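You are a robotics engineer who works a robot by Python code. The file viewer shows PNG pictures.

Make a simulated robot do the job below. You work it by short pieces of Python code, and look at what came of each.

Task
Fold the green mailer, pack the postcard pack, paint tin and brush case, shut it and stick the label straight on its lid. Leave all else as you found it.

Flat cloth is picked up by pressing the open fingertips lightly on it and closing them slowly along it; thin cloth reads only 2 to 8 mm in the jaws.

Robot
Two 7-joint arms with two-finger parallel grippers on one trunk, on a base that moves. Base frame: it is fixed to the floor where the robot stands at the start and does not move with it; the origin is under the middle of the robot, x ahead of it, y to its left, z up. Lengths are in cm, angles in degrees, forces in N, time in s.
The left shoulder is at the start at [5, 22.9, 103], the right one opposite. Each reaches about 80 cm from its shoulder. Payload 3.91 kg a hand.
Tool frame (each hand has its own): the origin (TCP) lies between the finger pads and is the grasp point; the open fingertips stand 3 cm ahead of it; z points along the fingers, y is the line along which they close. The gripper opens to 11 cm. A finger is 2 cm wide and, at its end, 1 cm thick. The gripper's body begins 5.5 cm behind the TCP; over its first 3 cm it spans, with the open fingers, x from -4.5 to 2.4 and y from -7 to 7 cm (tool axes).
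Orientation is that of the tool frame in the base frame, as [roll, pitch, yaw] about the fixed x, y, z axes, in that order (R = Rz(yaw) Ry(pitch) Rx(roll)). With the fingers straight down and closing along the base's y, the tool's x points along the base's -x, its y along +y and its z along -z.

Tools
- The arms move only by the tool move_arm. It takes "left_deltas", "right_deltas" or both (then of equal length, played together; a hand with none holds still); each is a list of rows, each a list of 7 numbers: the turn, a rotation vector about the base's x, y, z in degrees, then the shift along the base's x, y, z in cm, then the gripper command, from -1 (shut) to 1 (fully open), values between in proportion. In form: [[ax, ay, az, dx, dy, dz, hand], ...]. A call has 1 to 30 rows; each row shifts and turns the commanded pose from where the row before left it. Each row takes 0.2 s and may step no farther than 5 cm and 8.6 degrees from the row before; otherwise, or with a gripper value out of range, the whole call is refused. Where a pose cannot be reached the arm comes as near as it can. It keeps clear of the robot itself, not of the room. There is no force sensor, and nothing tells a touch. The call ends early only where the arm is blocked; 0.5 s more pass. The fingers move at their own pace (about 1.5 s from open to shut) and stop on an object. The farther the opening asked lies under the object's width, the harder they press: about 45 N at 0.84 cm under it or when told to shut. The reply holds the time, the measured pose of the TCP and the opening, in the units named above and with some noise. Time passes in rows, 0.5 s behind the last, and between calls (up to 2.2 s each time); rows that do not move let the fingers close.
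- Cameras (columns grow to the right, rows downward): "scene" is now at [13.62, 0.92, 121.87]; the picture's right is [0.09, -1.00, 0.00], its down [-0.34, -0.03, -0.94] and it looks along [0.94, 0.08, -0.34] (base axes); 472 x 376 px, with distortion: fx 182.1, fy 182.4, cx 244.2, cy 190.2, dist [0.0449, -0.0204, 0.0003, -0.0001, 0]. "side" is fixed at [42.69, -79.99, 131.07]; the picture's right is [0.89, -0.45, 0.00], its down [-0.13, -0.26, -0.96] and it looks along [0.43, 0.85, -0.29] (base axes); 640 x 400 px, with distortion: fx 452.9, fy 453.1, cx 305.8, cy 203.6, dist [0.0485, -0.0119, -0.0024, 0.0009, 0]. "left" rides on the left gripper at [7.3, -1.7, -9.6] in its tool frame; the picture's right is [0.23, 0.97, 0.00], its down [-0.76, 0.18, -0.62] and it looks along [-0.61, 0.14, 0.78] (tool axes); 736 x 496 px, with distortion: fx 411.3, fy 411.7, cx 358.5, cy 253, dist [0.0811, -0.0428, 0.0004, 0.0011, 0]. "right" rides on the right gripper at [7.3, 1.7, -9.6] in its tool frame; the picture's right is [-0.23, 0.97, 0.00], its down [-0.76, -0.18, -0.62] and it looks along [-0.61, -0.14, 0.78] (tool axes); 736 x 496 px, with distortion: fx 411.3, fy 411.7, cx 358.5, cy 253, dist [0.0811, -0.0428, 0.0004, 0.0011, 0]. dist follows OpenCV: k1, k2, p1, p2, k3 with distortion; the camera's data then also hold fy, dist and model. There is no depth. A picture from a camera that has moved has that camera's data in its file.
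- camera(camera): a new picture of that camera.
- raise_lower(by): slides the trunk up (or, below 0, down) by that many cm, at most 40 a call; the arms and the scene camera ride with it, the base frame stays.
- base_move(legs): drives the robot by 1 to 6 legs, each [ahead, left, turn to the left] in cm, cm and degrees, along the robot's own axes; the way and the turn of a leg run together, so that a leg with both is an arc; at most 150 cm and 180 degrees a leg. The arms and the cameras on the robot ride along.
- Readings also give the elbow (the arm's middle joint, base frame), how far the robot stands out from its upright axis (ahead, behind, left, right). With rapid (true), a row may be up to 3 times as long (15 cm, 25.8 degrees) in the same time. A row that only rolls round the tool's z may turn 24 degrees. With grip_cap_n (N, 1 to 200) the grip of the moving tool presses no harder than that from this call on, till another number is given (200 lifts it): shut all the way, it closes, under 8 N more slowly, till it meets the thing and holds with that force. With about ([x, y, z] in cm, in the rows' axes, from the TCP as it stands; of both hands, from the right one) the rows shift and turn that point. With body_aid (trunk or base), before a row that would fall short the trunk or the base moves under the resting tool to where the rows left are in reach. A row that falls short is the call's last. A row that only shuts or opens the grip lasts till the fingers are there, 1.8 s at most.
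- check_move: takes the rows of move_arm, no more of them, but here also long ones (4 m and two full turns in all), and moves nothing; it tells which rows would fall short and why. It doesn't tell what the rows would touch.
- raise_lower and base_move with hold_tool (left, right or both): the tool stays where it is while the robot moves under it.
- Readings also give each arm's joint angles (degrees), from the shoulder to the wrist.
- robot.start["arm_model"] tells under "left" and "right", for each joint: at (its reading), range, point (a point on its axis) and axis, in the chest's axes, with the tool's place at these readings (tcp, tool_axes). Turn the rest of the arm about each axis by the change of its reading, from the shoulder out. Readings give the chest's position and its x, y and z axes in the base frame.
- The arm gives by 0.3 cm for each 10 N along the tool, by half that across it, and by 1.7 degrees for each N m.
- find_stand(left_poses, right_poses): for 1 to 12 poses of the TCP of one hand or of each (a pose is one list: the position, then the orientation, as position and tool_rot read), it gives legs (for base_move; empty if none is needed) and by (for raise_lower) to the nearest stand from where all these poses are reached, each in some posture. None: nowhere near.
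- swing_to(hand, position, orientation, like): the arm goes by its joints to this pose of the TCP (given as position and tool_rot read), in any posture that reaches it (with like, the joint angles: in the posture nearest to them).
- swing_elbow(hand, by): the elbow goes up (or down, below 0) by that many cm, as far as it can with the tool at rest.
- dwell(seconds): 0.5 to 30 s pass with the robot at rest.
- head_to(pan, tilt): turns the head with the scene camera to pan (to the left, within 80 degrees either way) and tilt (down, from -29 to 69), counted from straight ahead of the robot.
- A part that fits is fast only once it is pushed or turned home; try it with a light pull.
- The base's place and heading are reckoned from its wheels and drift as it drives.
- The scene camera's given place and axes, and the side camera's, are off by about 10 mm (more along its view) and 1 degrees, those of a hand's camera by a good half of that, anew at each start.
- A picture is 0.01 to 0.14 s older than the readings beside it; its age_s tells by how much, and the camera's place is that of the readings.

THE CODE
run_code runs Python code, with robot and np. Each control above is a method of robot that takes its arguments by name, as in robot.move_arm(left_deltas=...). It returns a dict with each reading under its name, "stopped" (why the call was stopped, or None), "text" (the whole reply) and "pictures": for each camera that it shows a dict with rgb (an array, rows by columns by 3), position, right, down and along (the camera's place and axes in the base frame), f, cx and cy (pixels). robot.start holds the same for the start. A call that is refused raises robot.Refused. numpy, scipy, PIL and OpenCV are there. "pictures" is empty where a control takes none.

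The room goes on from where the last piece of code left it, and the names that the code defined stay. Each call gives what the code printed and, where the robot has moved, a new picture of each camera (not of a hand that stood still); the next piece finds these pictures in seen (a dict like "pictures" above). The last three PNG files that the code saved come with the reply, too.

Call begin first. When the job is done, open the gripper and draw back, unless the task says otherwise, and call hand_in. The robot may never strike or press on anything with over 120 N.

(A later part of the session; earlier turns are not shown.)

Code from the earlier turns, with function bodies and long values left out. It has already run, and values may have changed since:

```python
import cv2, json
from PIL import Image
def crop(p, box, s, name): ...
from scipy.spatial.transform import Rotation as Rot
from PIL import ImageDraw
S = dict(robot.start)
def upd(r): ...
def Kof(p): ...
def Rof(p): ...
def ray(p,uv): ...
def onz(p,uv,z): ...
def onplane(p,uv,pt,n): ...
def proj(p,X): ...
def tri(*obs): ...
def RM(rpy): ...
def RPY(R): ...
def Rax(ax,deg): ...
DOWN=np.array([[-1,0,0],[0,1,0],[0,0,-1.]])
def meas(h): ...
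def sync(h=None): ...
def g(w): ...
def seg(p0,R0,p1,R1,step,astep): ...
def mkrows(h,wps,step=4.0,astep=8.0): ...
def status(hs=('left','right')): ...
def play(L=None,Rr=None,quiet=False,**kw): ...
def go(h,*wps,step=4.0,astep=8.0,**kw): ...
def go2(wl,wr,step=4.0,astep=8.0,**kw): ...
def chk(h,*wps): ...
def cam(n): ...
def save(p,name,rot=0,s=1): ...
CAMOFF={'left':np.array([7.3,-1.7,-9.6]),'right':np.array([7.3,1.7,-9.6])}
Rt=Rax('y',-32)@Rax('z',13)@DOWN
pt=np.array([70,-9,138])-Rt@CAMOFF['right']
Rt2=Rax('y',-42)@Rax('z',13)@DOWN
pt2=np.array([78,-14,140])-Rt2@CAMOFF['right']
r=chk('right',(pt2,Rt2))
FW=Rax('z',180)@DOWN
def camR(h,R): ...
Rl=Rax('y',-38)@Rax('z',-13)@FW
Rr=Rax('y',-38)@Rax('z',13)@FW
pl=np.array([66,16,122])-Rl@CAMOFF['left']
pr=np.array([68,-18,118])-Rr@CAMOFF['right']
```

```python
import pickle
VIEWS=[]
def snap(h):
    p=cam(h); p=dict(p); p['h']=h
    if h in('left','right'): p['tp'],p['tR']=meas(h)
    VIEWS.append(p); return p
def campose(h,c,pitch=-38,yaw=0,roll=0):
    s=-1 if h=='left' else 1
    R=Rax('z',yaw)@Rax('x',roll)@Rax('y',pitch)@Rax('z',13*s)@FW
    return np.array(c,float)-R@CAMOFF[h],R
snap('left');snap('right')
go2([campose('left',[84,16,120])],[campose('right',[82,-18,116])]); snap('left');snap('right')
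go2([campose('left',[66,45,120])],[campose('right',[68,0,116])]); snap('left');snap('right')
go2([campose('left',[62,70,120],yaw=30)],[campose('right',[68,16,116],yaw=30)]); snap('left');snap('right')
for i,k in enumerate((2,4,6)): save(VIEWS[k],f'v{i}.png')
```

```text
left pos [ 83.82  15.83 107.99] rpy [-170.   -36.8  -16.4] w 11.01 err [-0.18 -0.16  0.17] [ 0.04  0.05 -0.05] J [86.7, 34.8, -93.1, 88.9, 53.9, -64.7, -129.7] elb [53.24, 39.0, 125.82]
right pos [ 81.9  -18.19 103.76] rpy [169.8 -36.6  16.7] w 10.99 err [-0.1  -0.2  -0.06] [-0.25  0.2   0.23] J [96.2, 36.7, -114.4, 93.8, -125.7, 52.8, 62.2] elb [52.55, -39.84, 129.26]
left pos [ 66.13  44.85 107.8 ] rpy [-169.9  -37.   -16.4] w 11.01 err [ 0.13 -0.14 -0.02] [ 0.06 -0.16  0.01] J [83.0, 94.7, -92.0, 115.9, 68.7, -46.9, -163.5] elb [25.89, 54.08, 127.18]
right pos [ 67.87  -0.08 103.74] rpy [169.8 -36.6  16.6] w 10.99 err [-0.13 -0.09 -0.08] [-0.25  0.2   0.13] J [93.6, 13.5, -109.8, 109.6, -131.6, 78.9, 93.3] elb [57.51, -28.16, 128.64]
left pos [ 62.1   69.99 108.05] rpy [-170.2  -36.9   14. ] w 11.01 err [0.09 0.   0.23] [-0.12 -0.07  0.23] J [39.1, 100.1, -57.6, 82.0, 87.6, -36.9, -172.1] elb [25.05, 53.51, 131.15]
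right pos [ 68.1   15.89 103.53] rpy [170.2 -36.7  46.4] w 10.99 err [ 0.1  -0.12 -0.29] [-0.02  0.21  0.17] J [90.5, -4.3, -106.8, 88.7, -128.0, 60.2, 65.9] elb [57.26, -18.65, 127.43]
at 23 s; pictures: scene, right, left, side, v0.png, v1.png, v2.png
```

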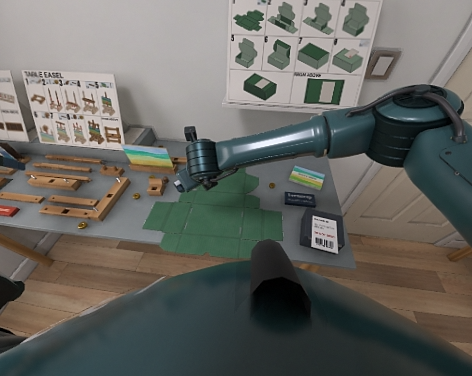

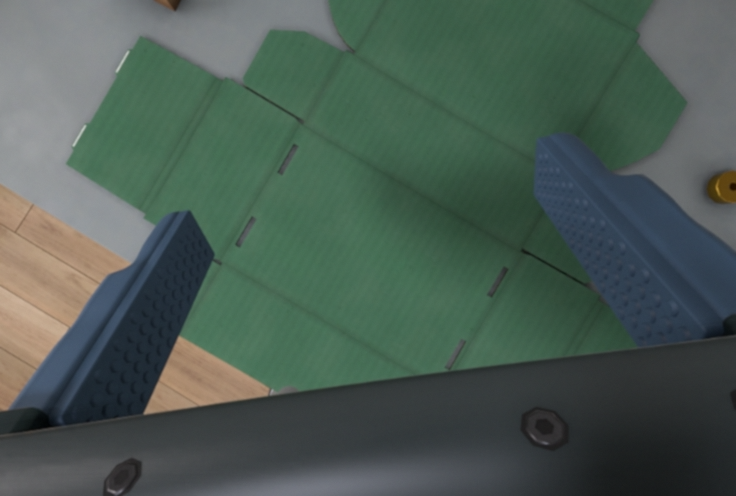

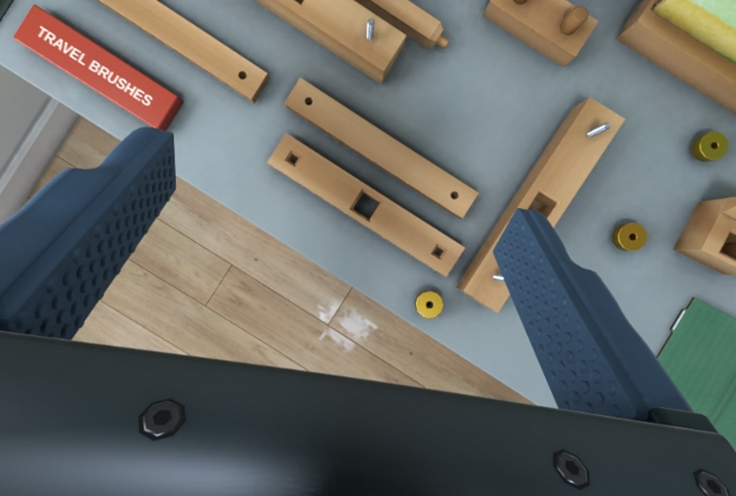

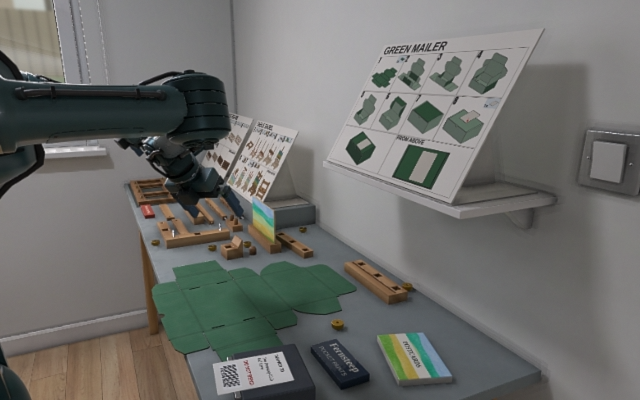

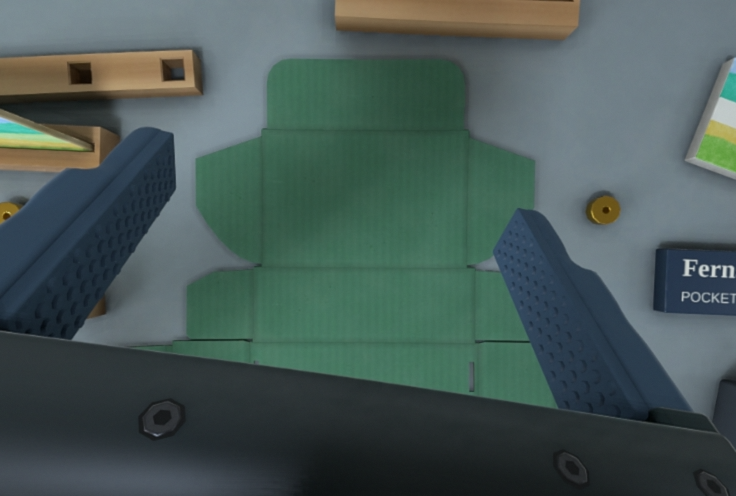

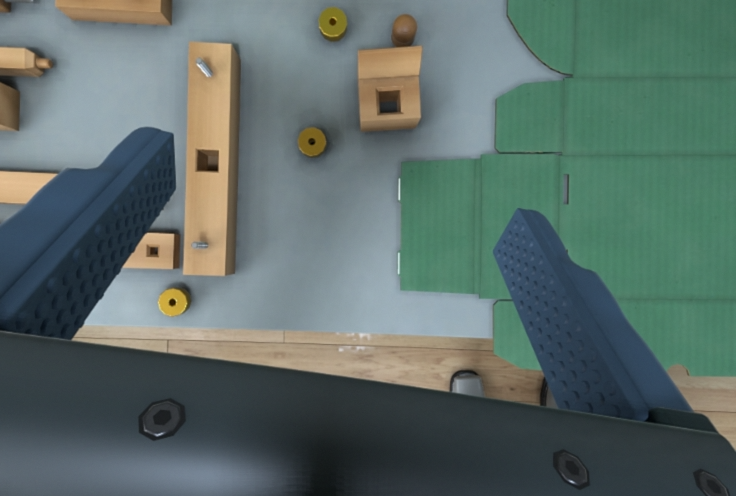

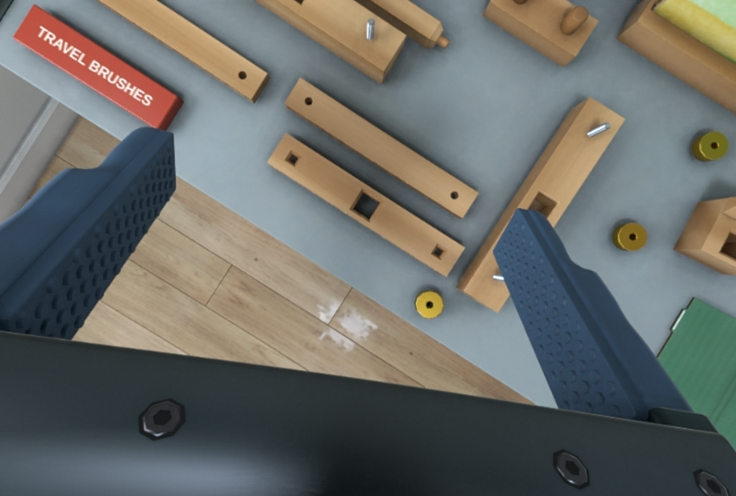

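```python
def lookpose(h,target,dist,pitch=-38,yaw=0,roll=0,up=8):
    # camera sees target 'up' degrees above the picture centre
    _,R=campose(h,[0,0,0],pitch,yaw,roll); C=camR(h,R)
    d=C[:,2]*np.cos(np.radians(up))-C[:,1]*np.sin(np.radians(up))
    c=np.array(target,float)-d*dist
    return c-R@CAMOFF[h],R
T=[70,15,76.5]
for a in [dict(dist=33,pitch=-10,yaw=30),dict(dist=33,pitch=-10,yaw=90),dict(dist=30,pitch=-38,yaw=70),dict(dist=32,pitch=-55,yaw=10),dict(dist=36,pitch=-20,yaw=-10)]:
    w=lookpose('right',T,**a); print(a,w[0])
    r=chk('right',w)
    if 'every row' in r['text']:
        go('right',w,quiet=True); robot.dwell(seconds=0.5); snap('right')
go('right',campose('right',[68,-22,116]))
go('left',campose('left',[66,35,120]))
for a in [dict(dist=33,pitch=-10,yaw=-30),dict(dist=33,pitch=-10,yaw=-90),dict(dist=30,pitch=-38,yaw=-70),dict(dist=32,pitch=-55,yaw=-10),dict(dist=36,pitch=-20,yaw=10)]:
    w=lookpose('left',T,**a); print(a,w[0])
    r=chk('left',w)
    if 'every row' in r['text']:
        go('left',w,quiet=True); robot.dwell(seconds=0.5); snap('left')
def montage(ims,name,cols=2):
    h,w=ims[0].shape[:2]; rows=(len(ims)+cols-1)//cols
    M=np.zeros((rows*h,cols*w,3),np.uint8)
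    for i,m in enumerate(ims): M[i//cols*h:i//cols*h+m.shape[0],i%cols*w:i%cols*w+m.shape[1]]=m
    Image.fromarray(M).save(name)
montage([v['rgb'] for v in VIEWS[8:]],'a.png',3)
```

```text
{'dist': 33, 'pitch': -10, 'yaw': 30} [75.1  17.88 96.65]
right hand would fall short: row 1 (row 1: joint 2 at its end (1 is at the shoulder); short by 1.2 cm and 3.0 degrees; no clear posture reaches the last pose from here; it does with the base 10.0 cm ahead and 0.0 to the left; it does with the tool turned by [30.0, -1.0, 4.0] degrees about the base axes; with body_aid the robot looks for a place from which the rows are in reach)
{'dist': 33, 'pitch': -10, 'yaw': 90} [70.06 20.86 96.65]
right hand would fall short: row 1 (row 1: joint 2 at its end (1 is at the shoulder); short by 0.8 cm and 5.0 degrees; no clear posture reaches the last pose from here; it does with the base 10.0 cm ahead and 0.0 to the left; it does with the tool turned by [13.0, -8.0, -1.0] degrees about the base axes; with body_aid the robot looks for a place from which the rows are in reach)
{'dist': 30, 'pitch': -38, 'yaw': 70} [68.71 11.32 94.06]
every row is in reach
{'dist': 32, 'pitch': -55, 'yaw': 10} [60.46 13.26 93.98]
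every row is in reach
{'dist': 36, 'pitch': -20, 'yaw': -10} [ 72.76  14.45 100.31]
every row is in reach
right pos [ 68.12 -22.03 103.84] rpy [170.1 -36.9  16.6] w 10.99 err [ 0.12 -0.04  0.02] [ 0.06 -0.02  0.31] J [81.0, 59.6, -99.4, 126.5, -142.1, 68.2, 66.7] elb [44.07, -48.58, 124.92]
left pos [ 66.02  34.8  107.93] rpy [-169.7  -37.   -16.3] w 11.01 err [ 0.02 -0.19  0.11] [ 0.22 -0.21  0.23] J [39.0, 83.1, -47.3, 127.7, 51.8, -60.3, -141.8] elb [30.81, 53.4, 124.92]
{'dist': 33, 'pitch': -10, 'yaw': -30} [75.1  12.12 96.65]
every row is in reach
{'dist': 33, 'pitch': -10, 'yaw': -90} [70.06  9.14 96.65]
left hand would fall short: row 1 (row 1: joint 7 at its end (1 is at the shoulder); short by 5.1 cm and 52.0 degrees; another posture of the arm reaches the last pose; with body_aid the robot looks for a place from which the rows are in reach)
{'dist': 30, 'pitch': -38, 'yaw': -70} [68.71 18.68 94.06]
left hand would fall short: row 1 (row 1: joint 7 at its end (1 is at the shoulder); short by 7.3 cm and 37.0 degrees; another posture of the arm reaches the last pose; with body_aid the robot looks for a place from which the rows are in reach)
{'dist': 32, 'pitch': -55, 'yaw': -10} [60.46 16.74 93.98]
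every row is in reach
{'dist': 36, 'pitch': -20, 'yaw': 10} [ 72.76  15.55 100.31]
every row is in reach
at 42 s; pictures: scene, right, left, side
```

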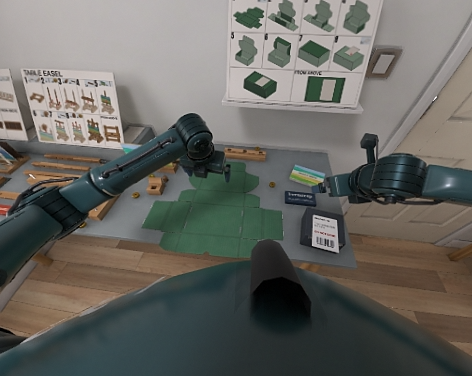

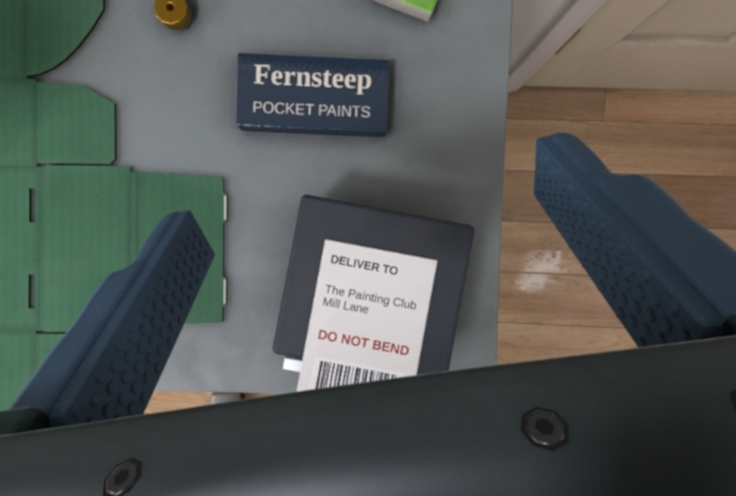

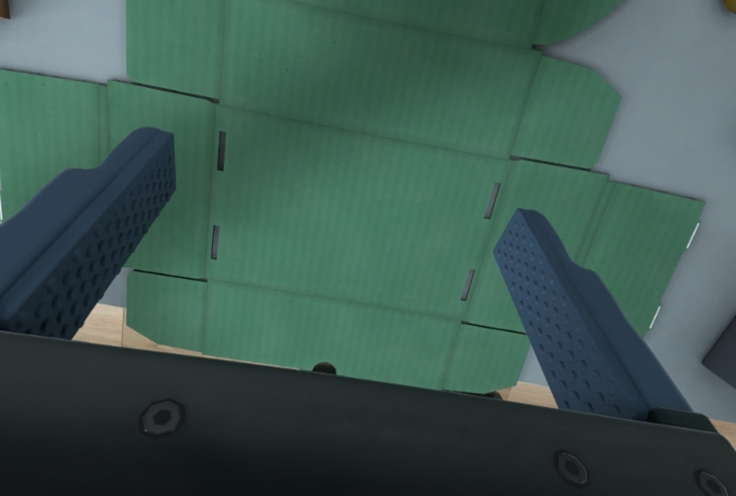

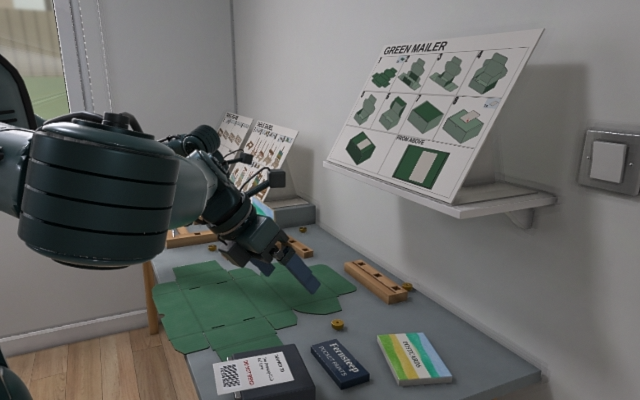

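```python
def ortho(p,z,x0,x1,y0,y1,s=10):
    # picture: up = +x, left = +y ; s px per cm
    xs=x1-(np.arange(int((x1-x0)*s))+.5)/s; ys=y1-(np.arange(int((y1-y0)*s))+.5)/s
    X,Y=np.meshgrid(xs,ys,indexing='ij'); P=np.stack([X,Y,np.full_like(X,z)],-1)
    return sample(p,P)
def sample(p,P):
    Q=(P-np.array(p['position']))@Rof(p).T
    x=Q[...,0]/Q[...,2]; y=Q[...,1]/Q[...,2]; k1,k2,p1,p2,k3=p['dist']; r2=x*x+y*y; d=1+k1*r2+k2*r2*r2
    u=p['f']*(x*d+2*p1*x*y+p2*(r2+2*x*x))+p['cx']; v=p['fy']*(y*d+p1*(r2+2*y*y)+2*p2*x*y)+p['cy']
    bad=(Q[...,2]<0.1)|(r2>2.6); u[bad]=-10; v[bad]=-10
    return cv2.remap(p['rgb'],u.astype(np.float32),v.astype(np.float32),cv2.INTER_CUBIC)
O=[ortho(v,76.5,50,104,-18,48,7) for v in VIEWS]
montage(O,'a.png',4); print(len(O),[v['h'] for v in VIEWS])
```

```text
14 ['left', 'right', 'left', 'right', 'left', 'right', 'left', 'right', 'right', 'right', 'right', 'left', 'left', 'left']
at 42 s; pictures: a.png
```

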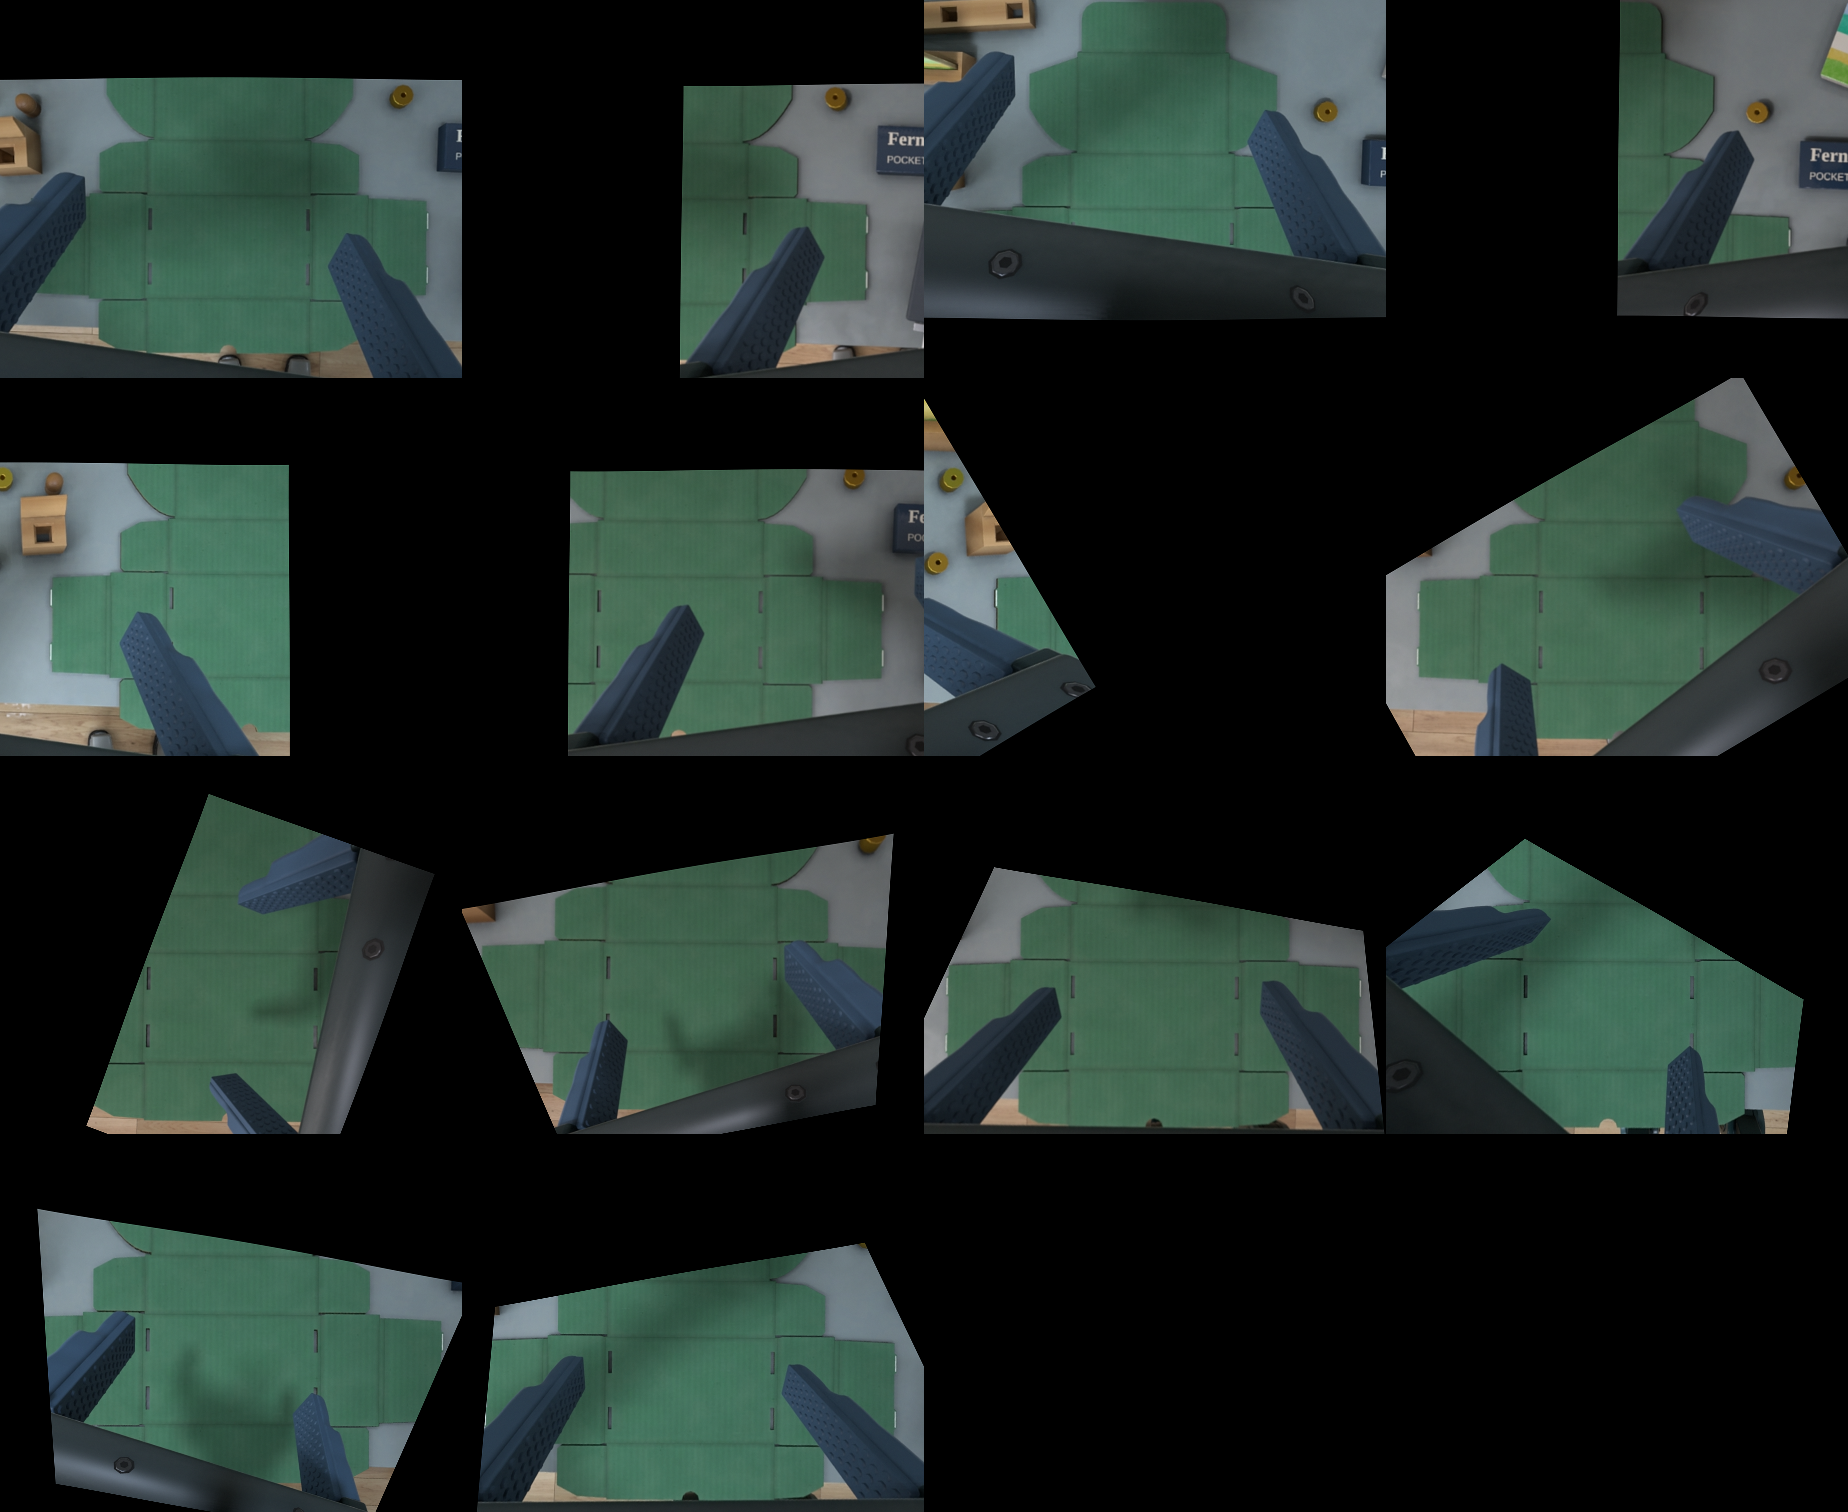

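```python
v0=VIEWS[0]
print(tri((v0,(261,190)),(VIEWS[4],(566,189)),(VIEWS[7],(288,159))))
print(tri((v0,(467,191)),(VIEWS[1],(96,205)),(VIEWS[7],(497,282))))
z0=79.5
O=[ortho(v,z0,52,104,-16,46,7) for v in VIEWS]
montage(O,'a.png',4)
```

```text
(array([71.93, 25.27, 80.16]), [0.42, 0.05, 0.44])
(array([71.63,  4.75, 81.11]), [0.46, 0.05, 0.42])
at 42 s; pictures: a.png
```

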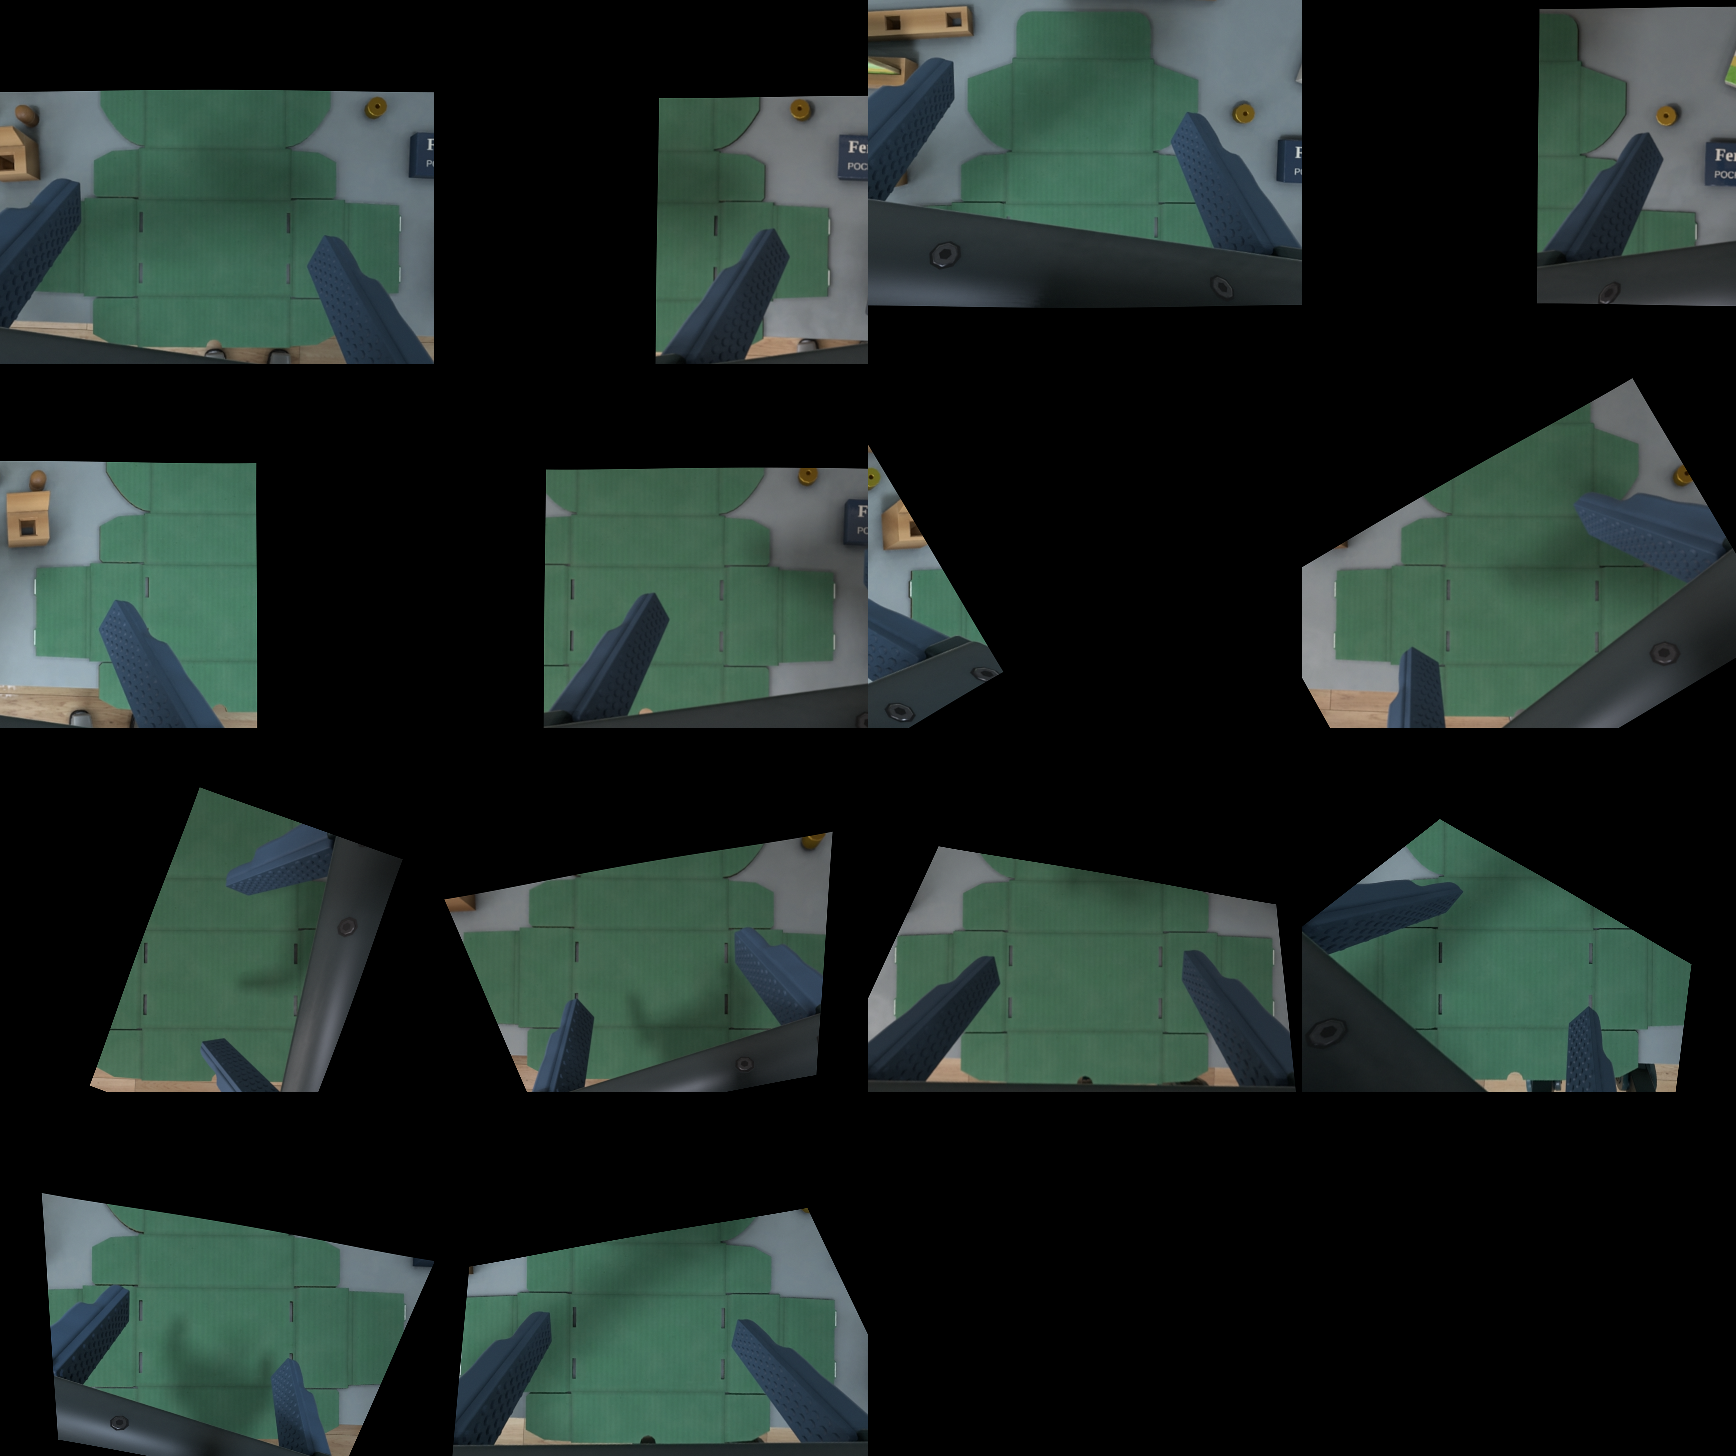

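```python
from scipy.optimize import least_squares
def green(im):
    im=im.astype(np.float32)+1; return (im[...,1]-(im[...,0]+im[...,2])/2)/(im.sum(-1)/3+20)
z0=80.4
def o2w(u,v,x1=104,y1=46,s=7): return np.array([x1-(v+.5)/s, y1-(u+.5)/s])
# features picked in view 0 / view 2 / view 4 (raw px)
F=[(0,(261,190)),(0,(467,191)),(0,(260,261)),(0,(466,262)),(0,(194,102)),(0,(535,103)),(0,(626,165)),(0,(626,289)),(0,(548,158)),(0,(194,345)),(0,(196,294)),(0,(193,155)),(0,(262,84)),(0,(468,85)),
   (2,(196,158)),(2,(535,160)),(2,(264,130)),(2,(467,131)),(2,(460,63)),(4,(401,161)),(4,(401,290)),(0,(363,358))]
obs=[]; X0=[]
s=20
for j,(vi,uv) in enumerate(F):
    X=onz(VIEWS[vi],uv,z0); X0.append(X)
    rx,ry=(2.1,1.0) if j<4 else (1.3,1.3)
    Tm=green(ortho(VIEWS[vi],z0,X[0]-rx,X[0]+rx+1e-6,X[1]-ry,X[1]+ry+1e-6,s))
    for i,v in enumerate(VIEWS):
        m=1.6
        I=ortho(v,z0,X[0]-rx-m,X[0]+rx+m+1e-6,X[1]-ry-m,X[1]+ry+m+1e-6,s)
        C=cv2.matchTemplate(green(I),Tm,cv2.TM_CCOEFF_NORMED); _,mx,_,loc=cv2.minMaxLoc(C)
        if mx>0.88 and 0<loc[0]<C.shape[1]-1 and 0<loc[1]<C.shape[0]-1:
            pat=I[loc[1]:loc[1]+Tm.shape[0],loc[0]:loc[0]+Tm.shape[1]].astype(float)
            if (pat.sum(-1)<5).mean()>0.01 or ((pat[...,2]>1.45*pat[...,0])&(pat[...,2]>pat[...,1]*1.1)).mean()>0.02: continue
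            Y=X+np.array([m-loc[1]/s,m-loc[0]/s,0]); obs.append((i,j,proj(v,Y)[0]))
X0=np.array(X0); print(len(obs),np.bincount([o[0] for o in obs]),np.bincount([o[1] for o in obs]))
def corr(p,c):
    q=dict(p); R=Rof(p); q['position']=np.array(p['position'])+R.T@c[:3]
    R2=Rot.from_rotvec(c[3:6],degrees=True).as_matrix()@R; q['right'],q['down'],q['along']=R2; return q
def unpack(x):
    return {'left':x[:6],'right':x[6:12]}, np.c_[x[13:13+2*len(F)].reshape(-1,2),np.full(len(F),x[12])], x[13+2*len(F):].reshape(-1,6)
def res(x):
    c,X,e=unpack(x); cv=[corr(v,c[v['h']]+e[i]) for i,v in enumerate(VIEWS[:14])]
    r=[(proj(cv[i],X[j])[0]-uv)/0.7 for i,j,uv in obs]
    return np.r_[np.ravel(r),x[:12]/np.tile([.4,.4,.4,.5,.5,.5],2),(e/np.array([.04,.04,.04,.08,.08,.08])).ravel()]
x0=np.r_[np.zeros(12),z0,X0[:,:2].ravel(),np.zeros(6*14)]
sol=least_squares(res,x0,loss='soft_l1')
CAL,XF,e=unpack(sol.x); print(CAL,XF[0,2]); print(np.sqrt(np.mean((sol.fun[:2*len(obs)]*.7)**2)))
print(np.sqrt(np.diag(np.linalg.inv(sol.jac.T@sol.jac)))[:13]); print(XF[:,:2].T); print(e)
```

```text
108 [15  6  9  4  8 11  1 10  2  9 10  4  8 11] [ 9 10  8  5  6  5  6  3  7  5  3  8  7  7  1  3  1  3  1  3  2  5]
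{'left': array([ 0.43, -0.18,  0.4 ,  0.29, -0.31,  0.29]), 'right': array([-0.  , -0.19,  0.47, -0.56, -0.31,  0.33])} 80.450292298096
0.2712781373941441
[0.09 0.11 0.11 0.15 0.11 0.09 0.08 0.1  0.11 0.15 0.1  0.09 0.1 ]
[[ 71.93  71.92  64.89  64.92  80.36  80.47  74.43  62.38  75.16  56.61  61.59  75.27  82.21  82.25  92.34  92.33  95.03  95.04 101.26  74.58  62.37  55.24]
 [ 24.88   4.46  24.97   4.49  31.31  -1.96 -10.77 -10.94  -3.33  31.38  31.22  31.47  24.74   4.53  30.49  -1.24  24.17   5.11   5.88  40.22  40.15  14.71]]
[[-0.    0.   -0.01  0.    0.02  0.02]
 [ 0.    0.02  0.    0.04 -0.01  0.05]
 [ 0.    0.01  0.01  0.05  0.    0.01]
 [ 0.01 -0.02  0.   -0.04 -0.03 -0.02]
 [ 0.02  0.01 -0.01  0.02 -0.13 -0.02]
 [-0.01  0.03 -0.    0.07  0.01  0.02]
 [-0.01 -0.    0.01 -0.01  0.05  0.  ]
 [-0.04  0.02  0.01  0.07  0.08 -0.  ]
 [ 0.02 -0.02 -0.01 -0.04 -0.03 -0.01]
 [ 0.03 -0.06 -0.01 -0.13 -0.08 -0.01]
 [-0.02  0.    0.01 -0.01  0.06 -0.02]
 [-0.   -0.04  0.01 -0.1   0.01 -0.03]
 [-0.02 -0.01  0.02  0.    0.02  0.02]
 [ 0.02  0.02 -0.02  0.02 -0.04 -0.  ]]
at 42 s; pictures: none, as the robot has not moved
```

```python
def cc(p,h=None):
    h=h or p.get('h')
    return corr(p,CAL[h]) if h in CAL else p
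def grid(im,x0,x1,y0,y1,s,name,st=5):
    I=Image.fromarray(im); d=ImageDraw.Draw(I)
    for x in range(int(np.ceil(x0)),int(x1)+1):
        v=(x1-x)*s; d.line([(0,v),(14 if x%st==0 else 6,v)],fill=(255,255,0))
        if x%st==0: d.text((16,v-5),str(x),fill=(255,255,0))
    for y in range(int(np.ceil(y0)),int(y1)+1):
        u=(y1-y)*s; d.line([(u,0),(u,14 if y%st==0 else 6)],fill=(255,255,0))
        if y%st==0: d.text((u-5,16),str(y),fill=(255,255,0))
    for x in range(int(np.ceil(x0/st))*st,int(x1)+1,st):
        for y in range(int(np.ceil(y0/st))*st,int(y1)+1,st):
            u,v=(y1-y)*s,(x1-x)*s; d.line([(u-3,v),(u+3,v)],fill=(255,255,0)); d.line([(u,v-3),(u,v+3)],fill=(255,255,0))
    I.save(name)
# mask of own gripper (open) for each hand camera
MASK={}
m=np.zeros((496,736),np.uint8); cv2.fillPoly(m,[np.array([(0,215),(60,160),(100,158),(130,120),(182,122),(184,195),(90,335),(545,400),(486,250),(515,200),(545,205),(610,270),(700,400),(736,420),(736,496),(0,496)])],1); MASK['left']=m
m=np.zeros((496,736),np.uint8); cv2.fillPoly(m,[np.array([(0,400),(95,265),(165,205),(197,205),(221,255),(160,405),(625,342),(528,198),(530,128),(580,128),(615,165),(655,170),(736,235),(736,496),(0,496)])],1); MASK['right']=m
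def mosaic(vs,z,x0,x1,y0,y1,s):
    acc=0;w=0
    for v in vs:
        q=cc(v); a=ortho(q,z,x0,x1,y0,y1,s).astype(float)
        dist=cv2.distanceTransform(np.pad(1-MASK[v['h']],1),cv2.DIST_L2,3)[1:-1,1:-1]
        q2=dict(q); q2['rgb']=np.clip(dist/40,0,1).astype(np.float32); k=np.clip(ortho(q2,z,x0,x1,y0,y1,s),0,1)[...,None]
        acc=acc+a*k; w=w+k
    return np.clip(acc/(w+1e-6)*1.4,0,255).astype(np.uint8)
M=mosaic([VIEWS[i] for i in (0,1,2,3,4,5,7,9,10,12,13)],80.45,52,106,-16,46,25); grid(M,52,106,-16,46,25,'a.png')
```

```text
at 42 s; pictures: a.png
```

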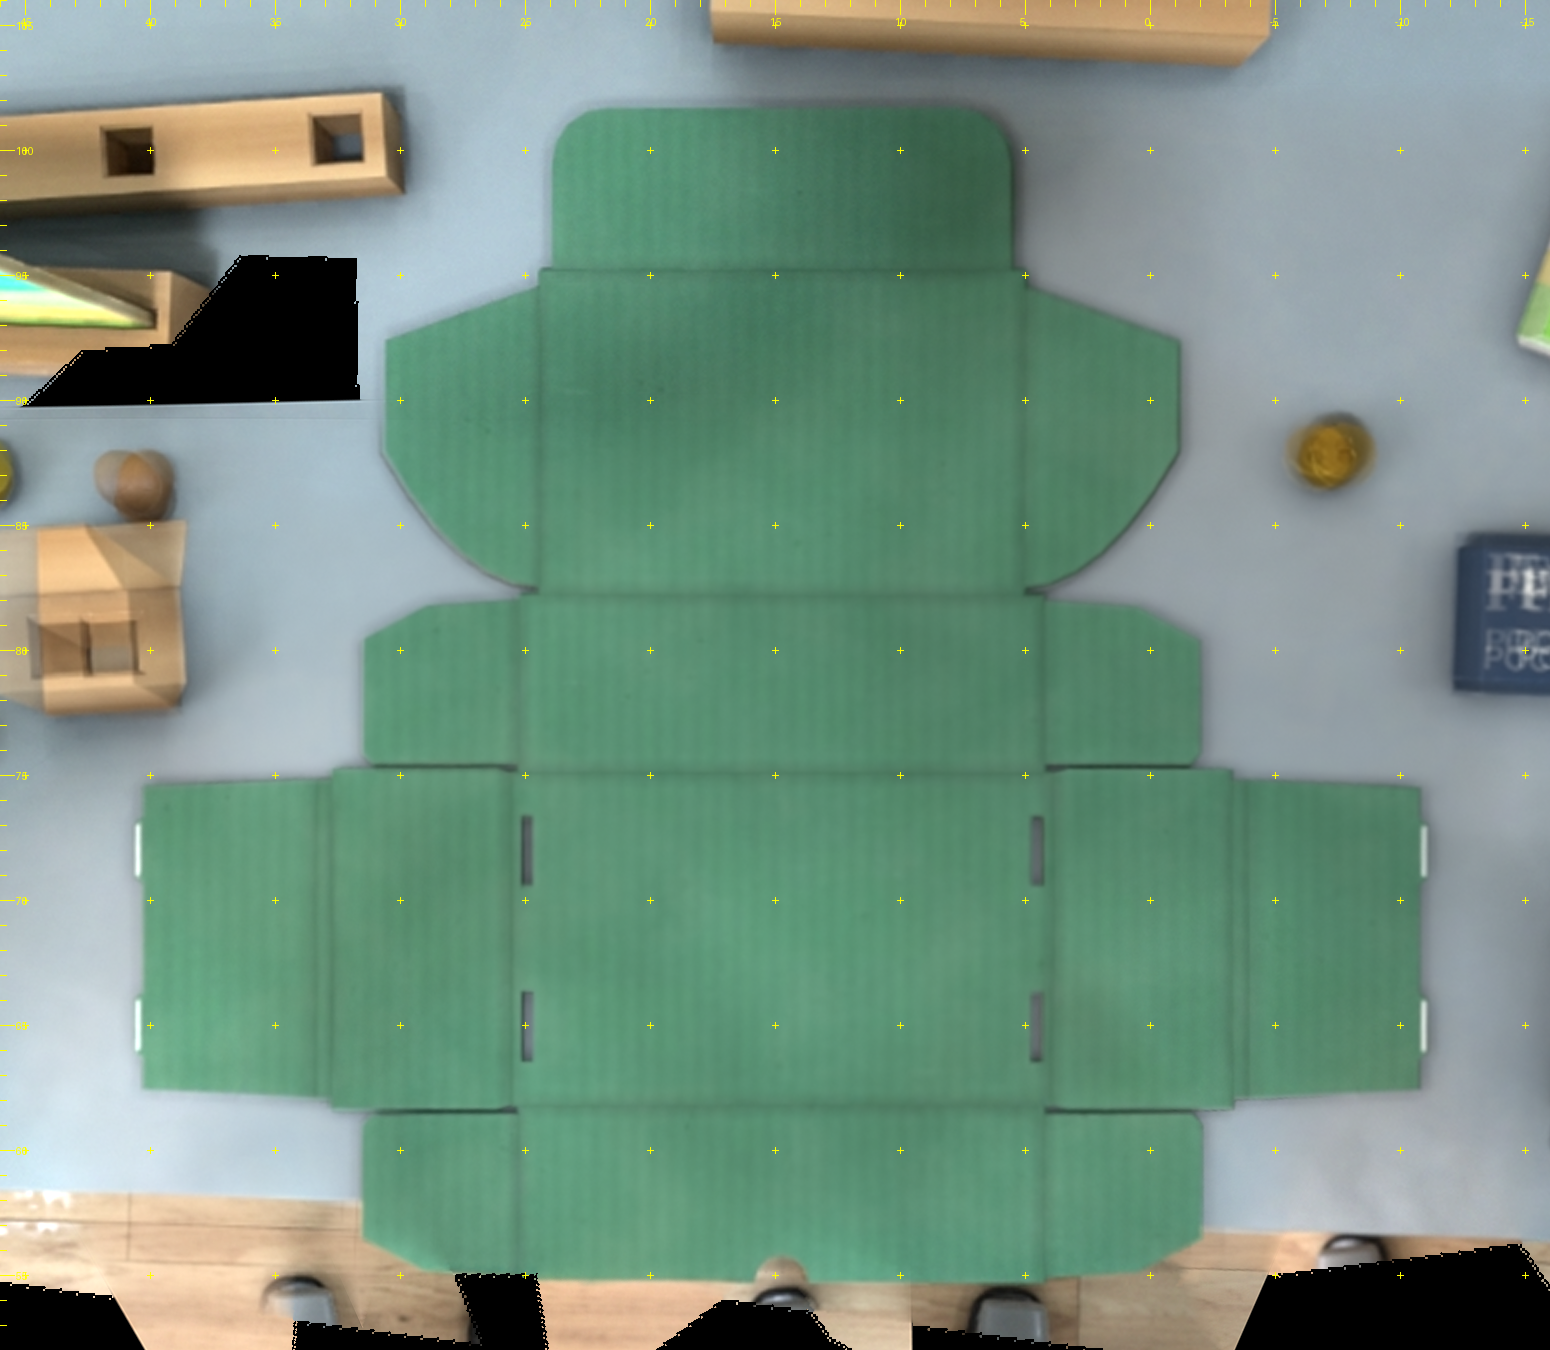

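```python
AM=robot.start['arm_model']
def fk(h,q,chest=None,allp=False):
    m=AM[h]; R=np.eye(3); t=np.zeros(3); pts=[]
    for i in range(7):
        a=np.array(m['axis'][i]); p=np.array(m['point'][i]); pts.append(R@p+t)
        Ri=Rax(a,q[i]-m['at'][i]); t=t+R@(p-Ri@p); R=R@Ri
    c=np.array(S['chest position'] if chest is None else chest[:3]); C=np.array(S['chest axes']).T if chest is None else np.eye(3)
    P=C@(R@np.array(m['tcp'])+t)+c; RR=C@R@np.array(m['tool_axes']).T
    return (P,RR,[C@x+c for x in pts]) if allp else (P,RR)
for h in('left','right'): print(fk(h,S[h+'_joint angles'])[0],S[h+'_position'])
go2([campose('left',[64,36,124])],[campose('right',[64,-20,124])])
r=upd(robot.base_move(legs=[[2,14.7,0]])); r=upd(robot.raise_lower(by=-10)); print(r['text']); sync()
```

```text
[ 72.58  15.48 100.29] [72.52, 15.45, 100.33]
[ 68.02 -21.91 103.63] [68.17, -21.86, 103.63]
left pos [ 64.17  36.   111.93] rpy [-170.2  -36.9  -16.2] w 11.01 err [0.17 0.01 0.11] [-0.14  0.    0.03] J [36.1, 91.3, -37.0, 130.9, 63.4, -60.6, -145.5] elb [28.11, 53.69, 127.56]
right pos [ 63.89 -20.09 111.73] rpy [170.  -36.9  16.5] w 10.99 err [-0.11 -0.1  -0.09] [-0.01 -0.04  0.15] J [90.4, 60.4, -91.2, 137.9, -127.8, 81.7, 67.5] elb [43.73, -48.88, 127.05]
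t: 47.2
left_position: [65.97, 50.43, 102.0]
left_tool_rot: [-170.2, -36.8, -16.1]
left_grip_width: 11.01
left_joint angles: [36.2, 91.0, -37.1, 130.8, 63.2, -60.9, -145.4]
left_elbow: [30.18, 68.3, 117.56]
right_position: [65.88, -5.51, 101.8]
right_tool_rot: [169.9, -36.9, 16.6]
right_grip_width: 10.99
right_joint angles: [90.0, 60.4, -90.9, 137.9, -128.0, 81.9, 67.5]
right_elbow: [45.76, -34.47, 117.16]
trunk travel left (down, up): [-39.0, 11.3]
robot x, y, heading: [23.65, 14.4, 0.4]
stands out: [46.2, 29.5, 60.2, 54.7]
chest position: [23.71, 14.55, 117.16]
chest axes: [[1.0, 0.002, 0.0002], [-0.002, 1.0, 0.0], [-0.0002, 0.0, 1.0]]
head pan, tilt: [4.9, 50.1]
at 47 s; pictures: scene, right, left, side
```

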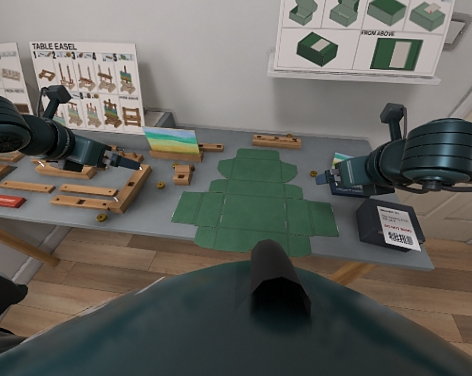

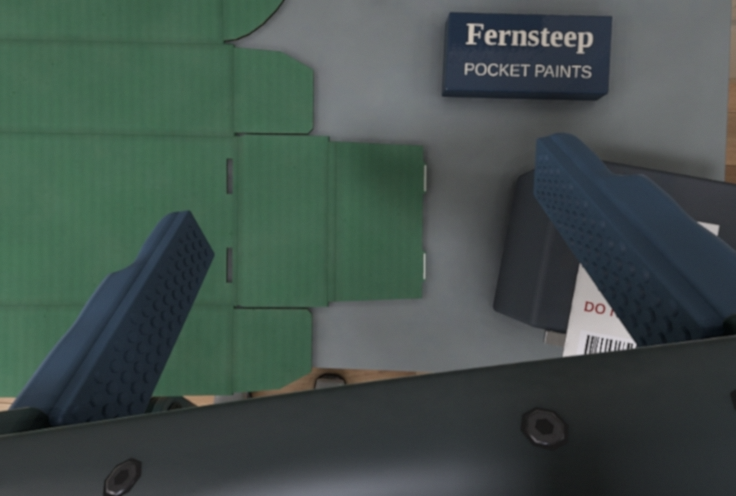

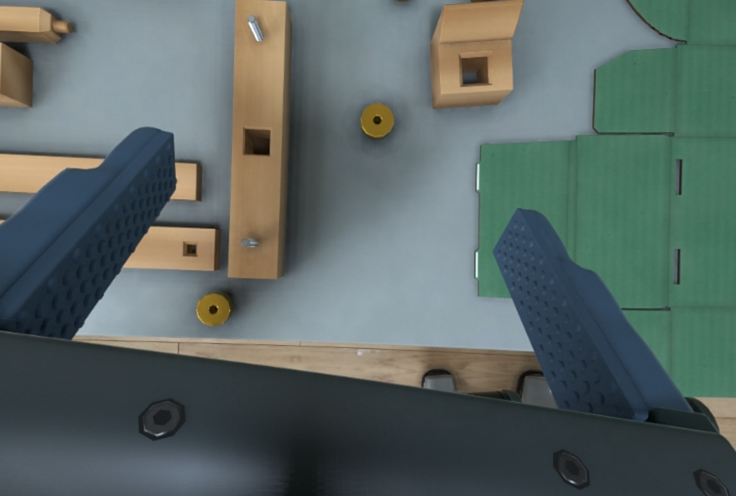

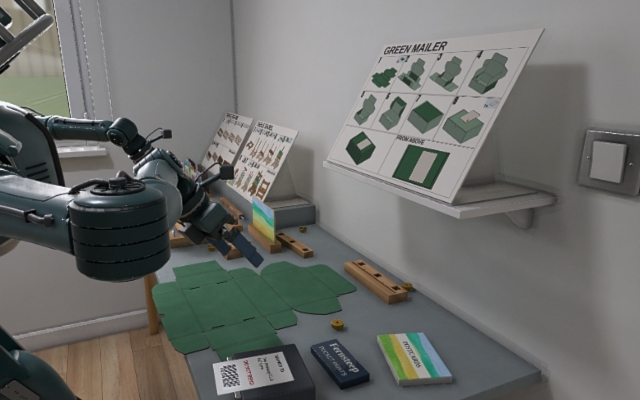

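```python
def TR(z,x):
    z=np.array(z,float); z/=np.linalg.norm(z); x=np.array(x,float); x=x-z*(x@z); x/=np.linalg.norm(x)
    return np.c_[x,np.cross(z,x),z]
go('left',campose('left',[66,16,130]))
Ra=TR([0.6,0.8,0],[0,0,1])
r=chk('right',([72,17,98],Ra))
go('right',([72,17,98],Ra,-1)); robot.dwell(seconds=1.0); upd(robot.dwell(seconds=0.5))
pa=snap('left'); ta=meas('right')
Rb=TR([0.6,0.8,0],[0.8,-0.6,0])
r=chk('right',(None,Rb))
go('right',(None,Rb),astep=16); pb=snap('left'); tb=meas('right')
def toolview(p,t,ax,name,off=0):
    s=40; a=(np.arange(22*s)+.5)/s-11; b=4-(np.arange(26*s)+.5)/s
    B,A=np.meshgrid(b,a,indexing='ij'); L=np.zeros(A.shape+(3,)); L[...,ax]=A; L[...,2]=B; L[...,1-ax]=off
    im=Image.fromarray(np.clip(sample(cc(p),L@t[1].T+t[0])*1.6,0,255).astype(np.uint8)); d=ImageDraw.Draw(im)
    for i in range(-10,11):
        for j in range(-21,4):
            u,v=(i+11)*s,(4-j)*s; d.ellipse([u-1,v-1,u+1,v+1],fill=(255,0,0) if i==0 or j==0 else (255,255,0))
    return np.array(im)
montage([toolview(pa,ta,1,''),toolview(pb,tb,0,'')],'a.png')
```

```text
left pos [ 66.01  16.12 117.65] rpy [-170.1  -36.7  -16.1] w 11.01 err [ 0.01  0.13 -0.17] [-0.01  0.17  0.19] J [112.1, 19.3, -80.9, 113.3, 77.7, -99.2, -101.1] elb [56.11, 45.77, 128.72]
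every row is in reach
right pos [71.75 17.03 97.77] rpy [-87.  -90.  -39.6] w 0.0 err [-0.25  0.03 -0.23] [0.   0.   0.27] J [27.0, 28.6, -50.9, 109.5, -150.2, 12.9, 9.7] elb [42.54, -22.07, 92.89]
every row is in reach
right pos [71.97 17.02 97.91] rpy [-89.9   0.5 -36.7] w 0.0 err [-0.03  0.02 -0.09] [0.38 0.34 0.17] J [11.7, 10.5, -28.1, 109.3, -122.1, 30.9, 52.9] elb [36.47, -13.16, 87.43]
at 55 s; pictures: scene, right, left, side, a.png
```

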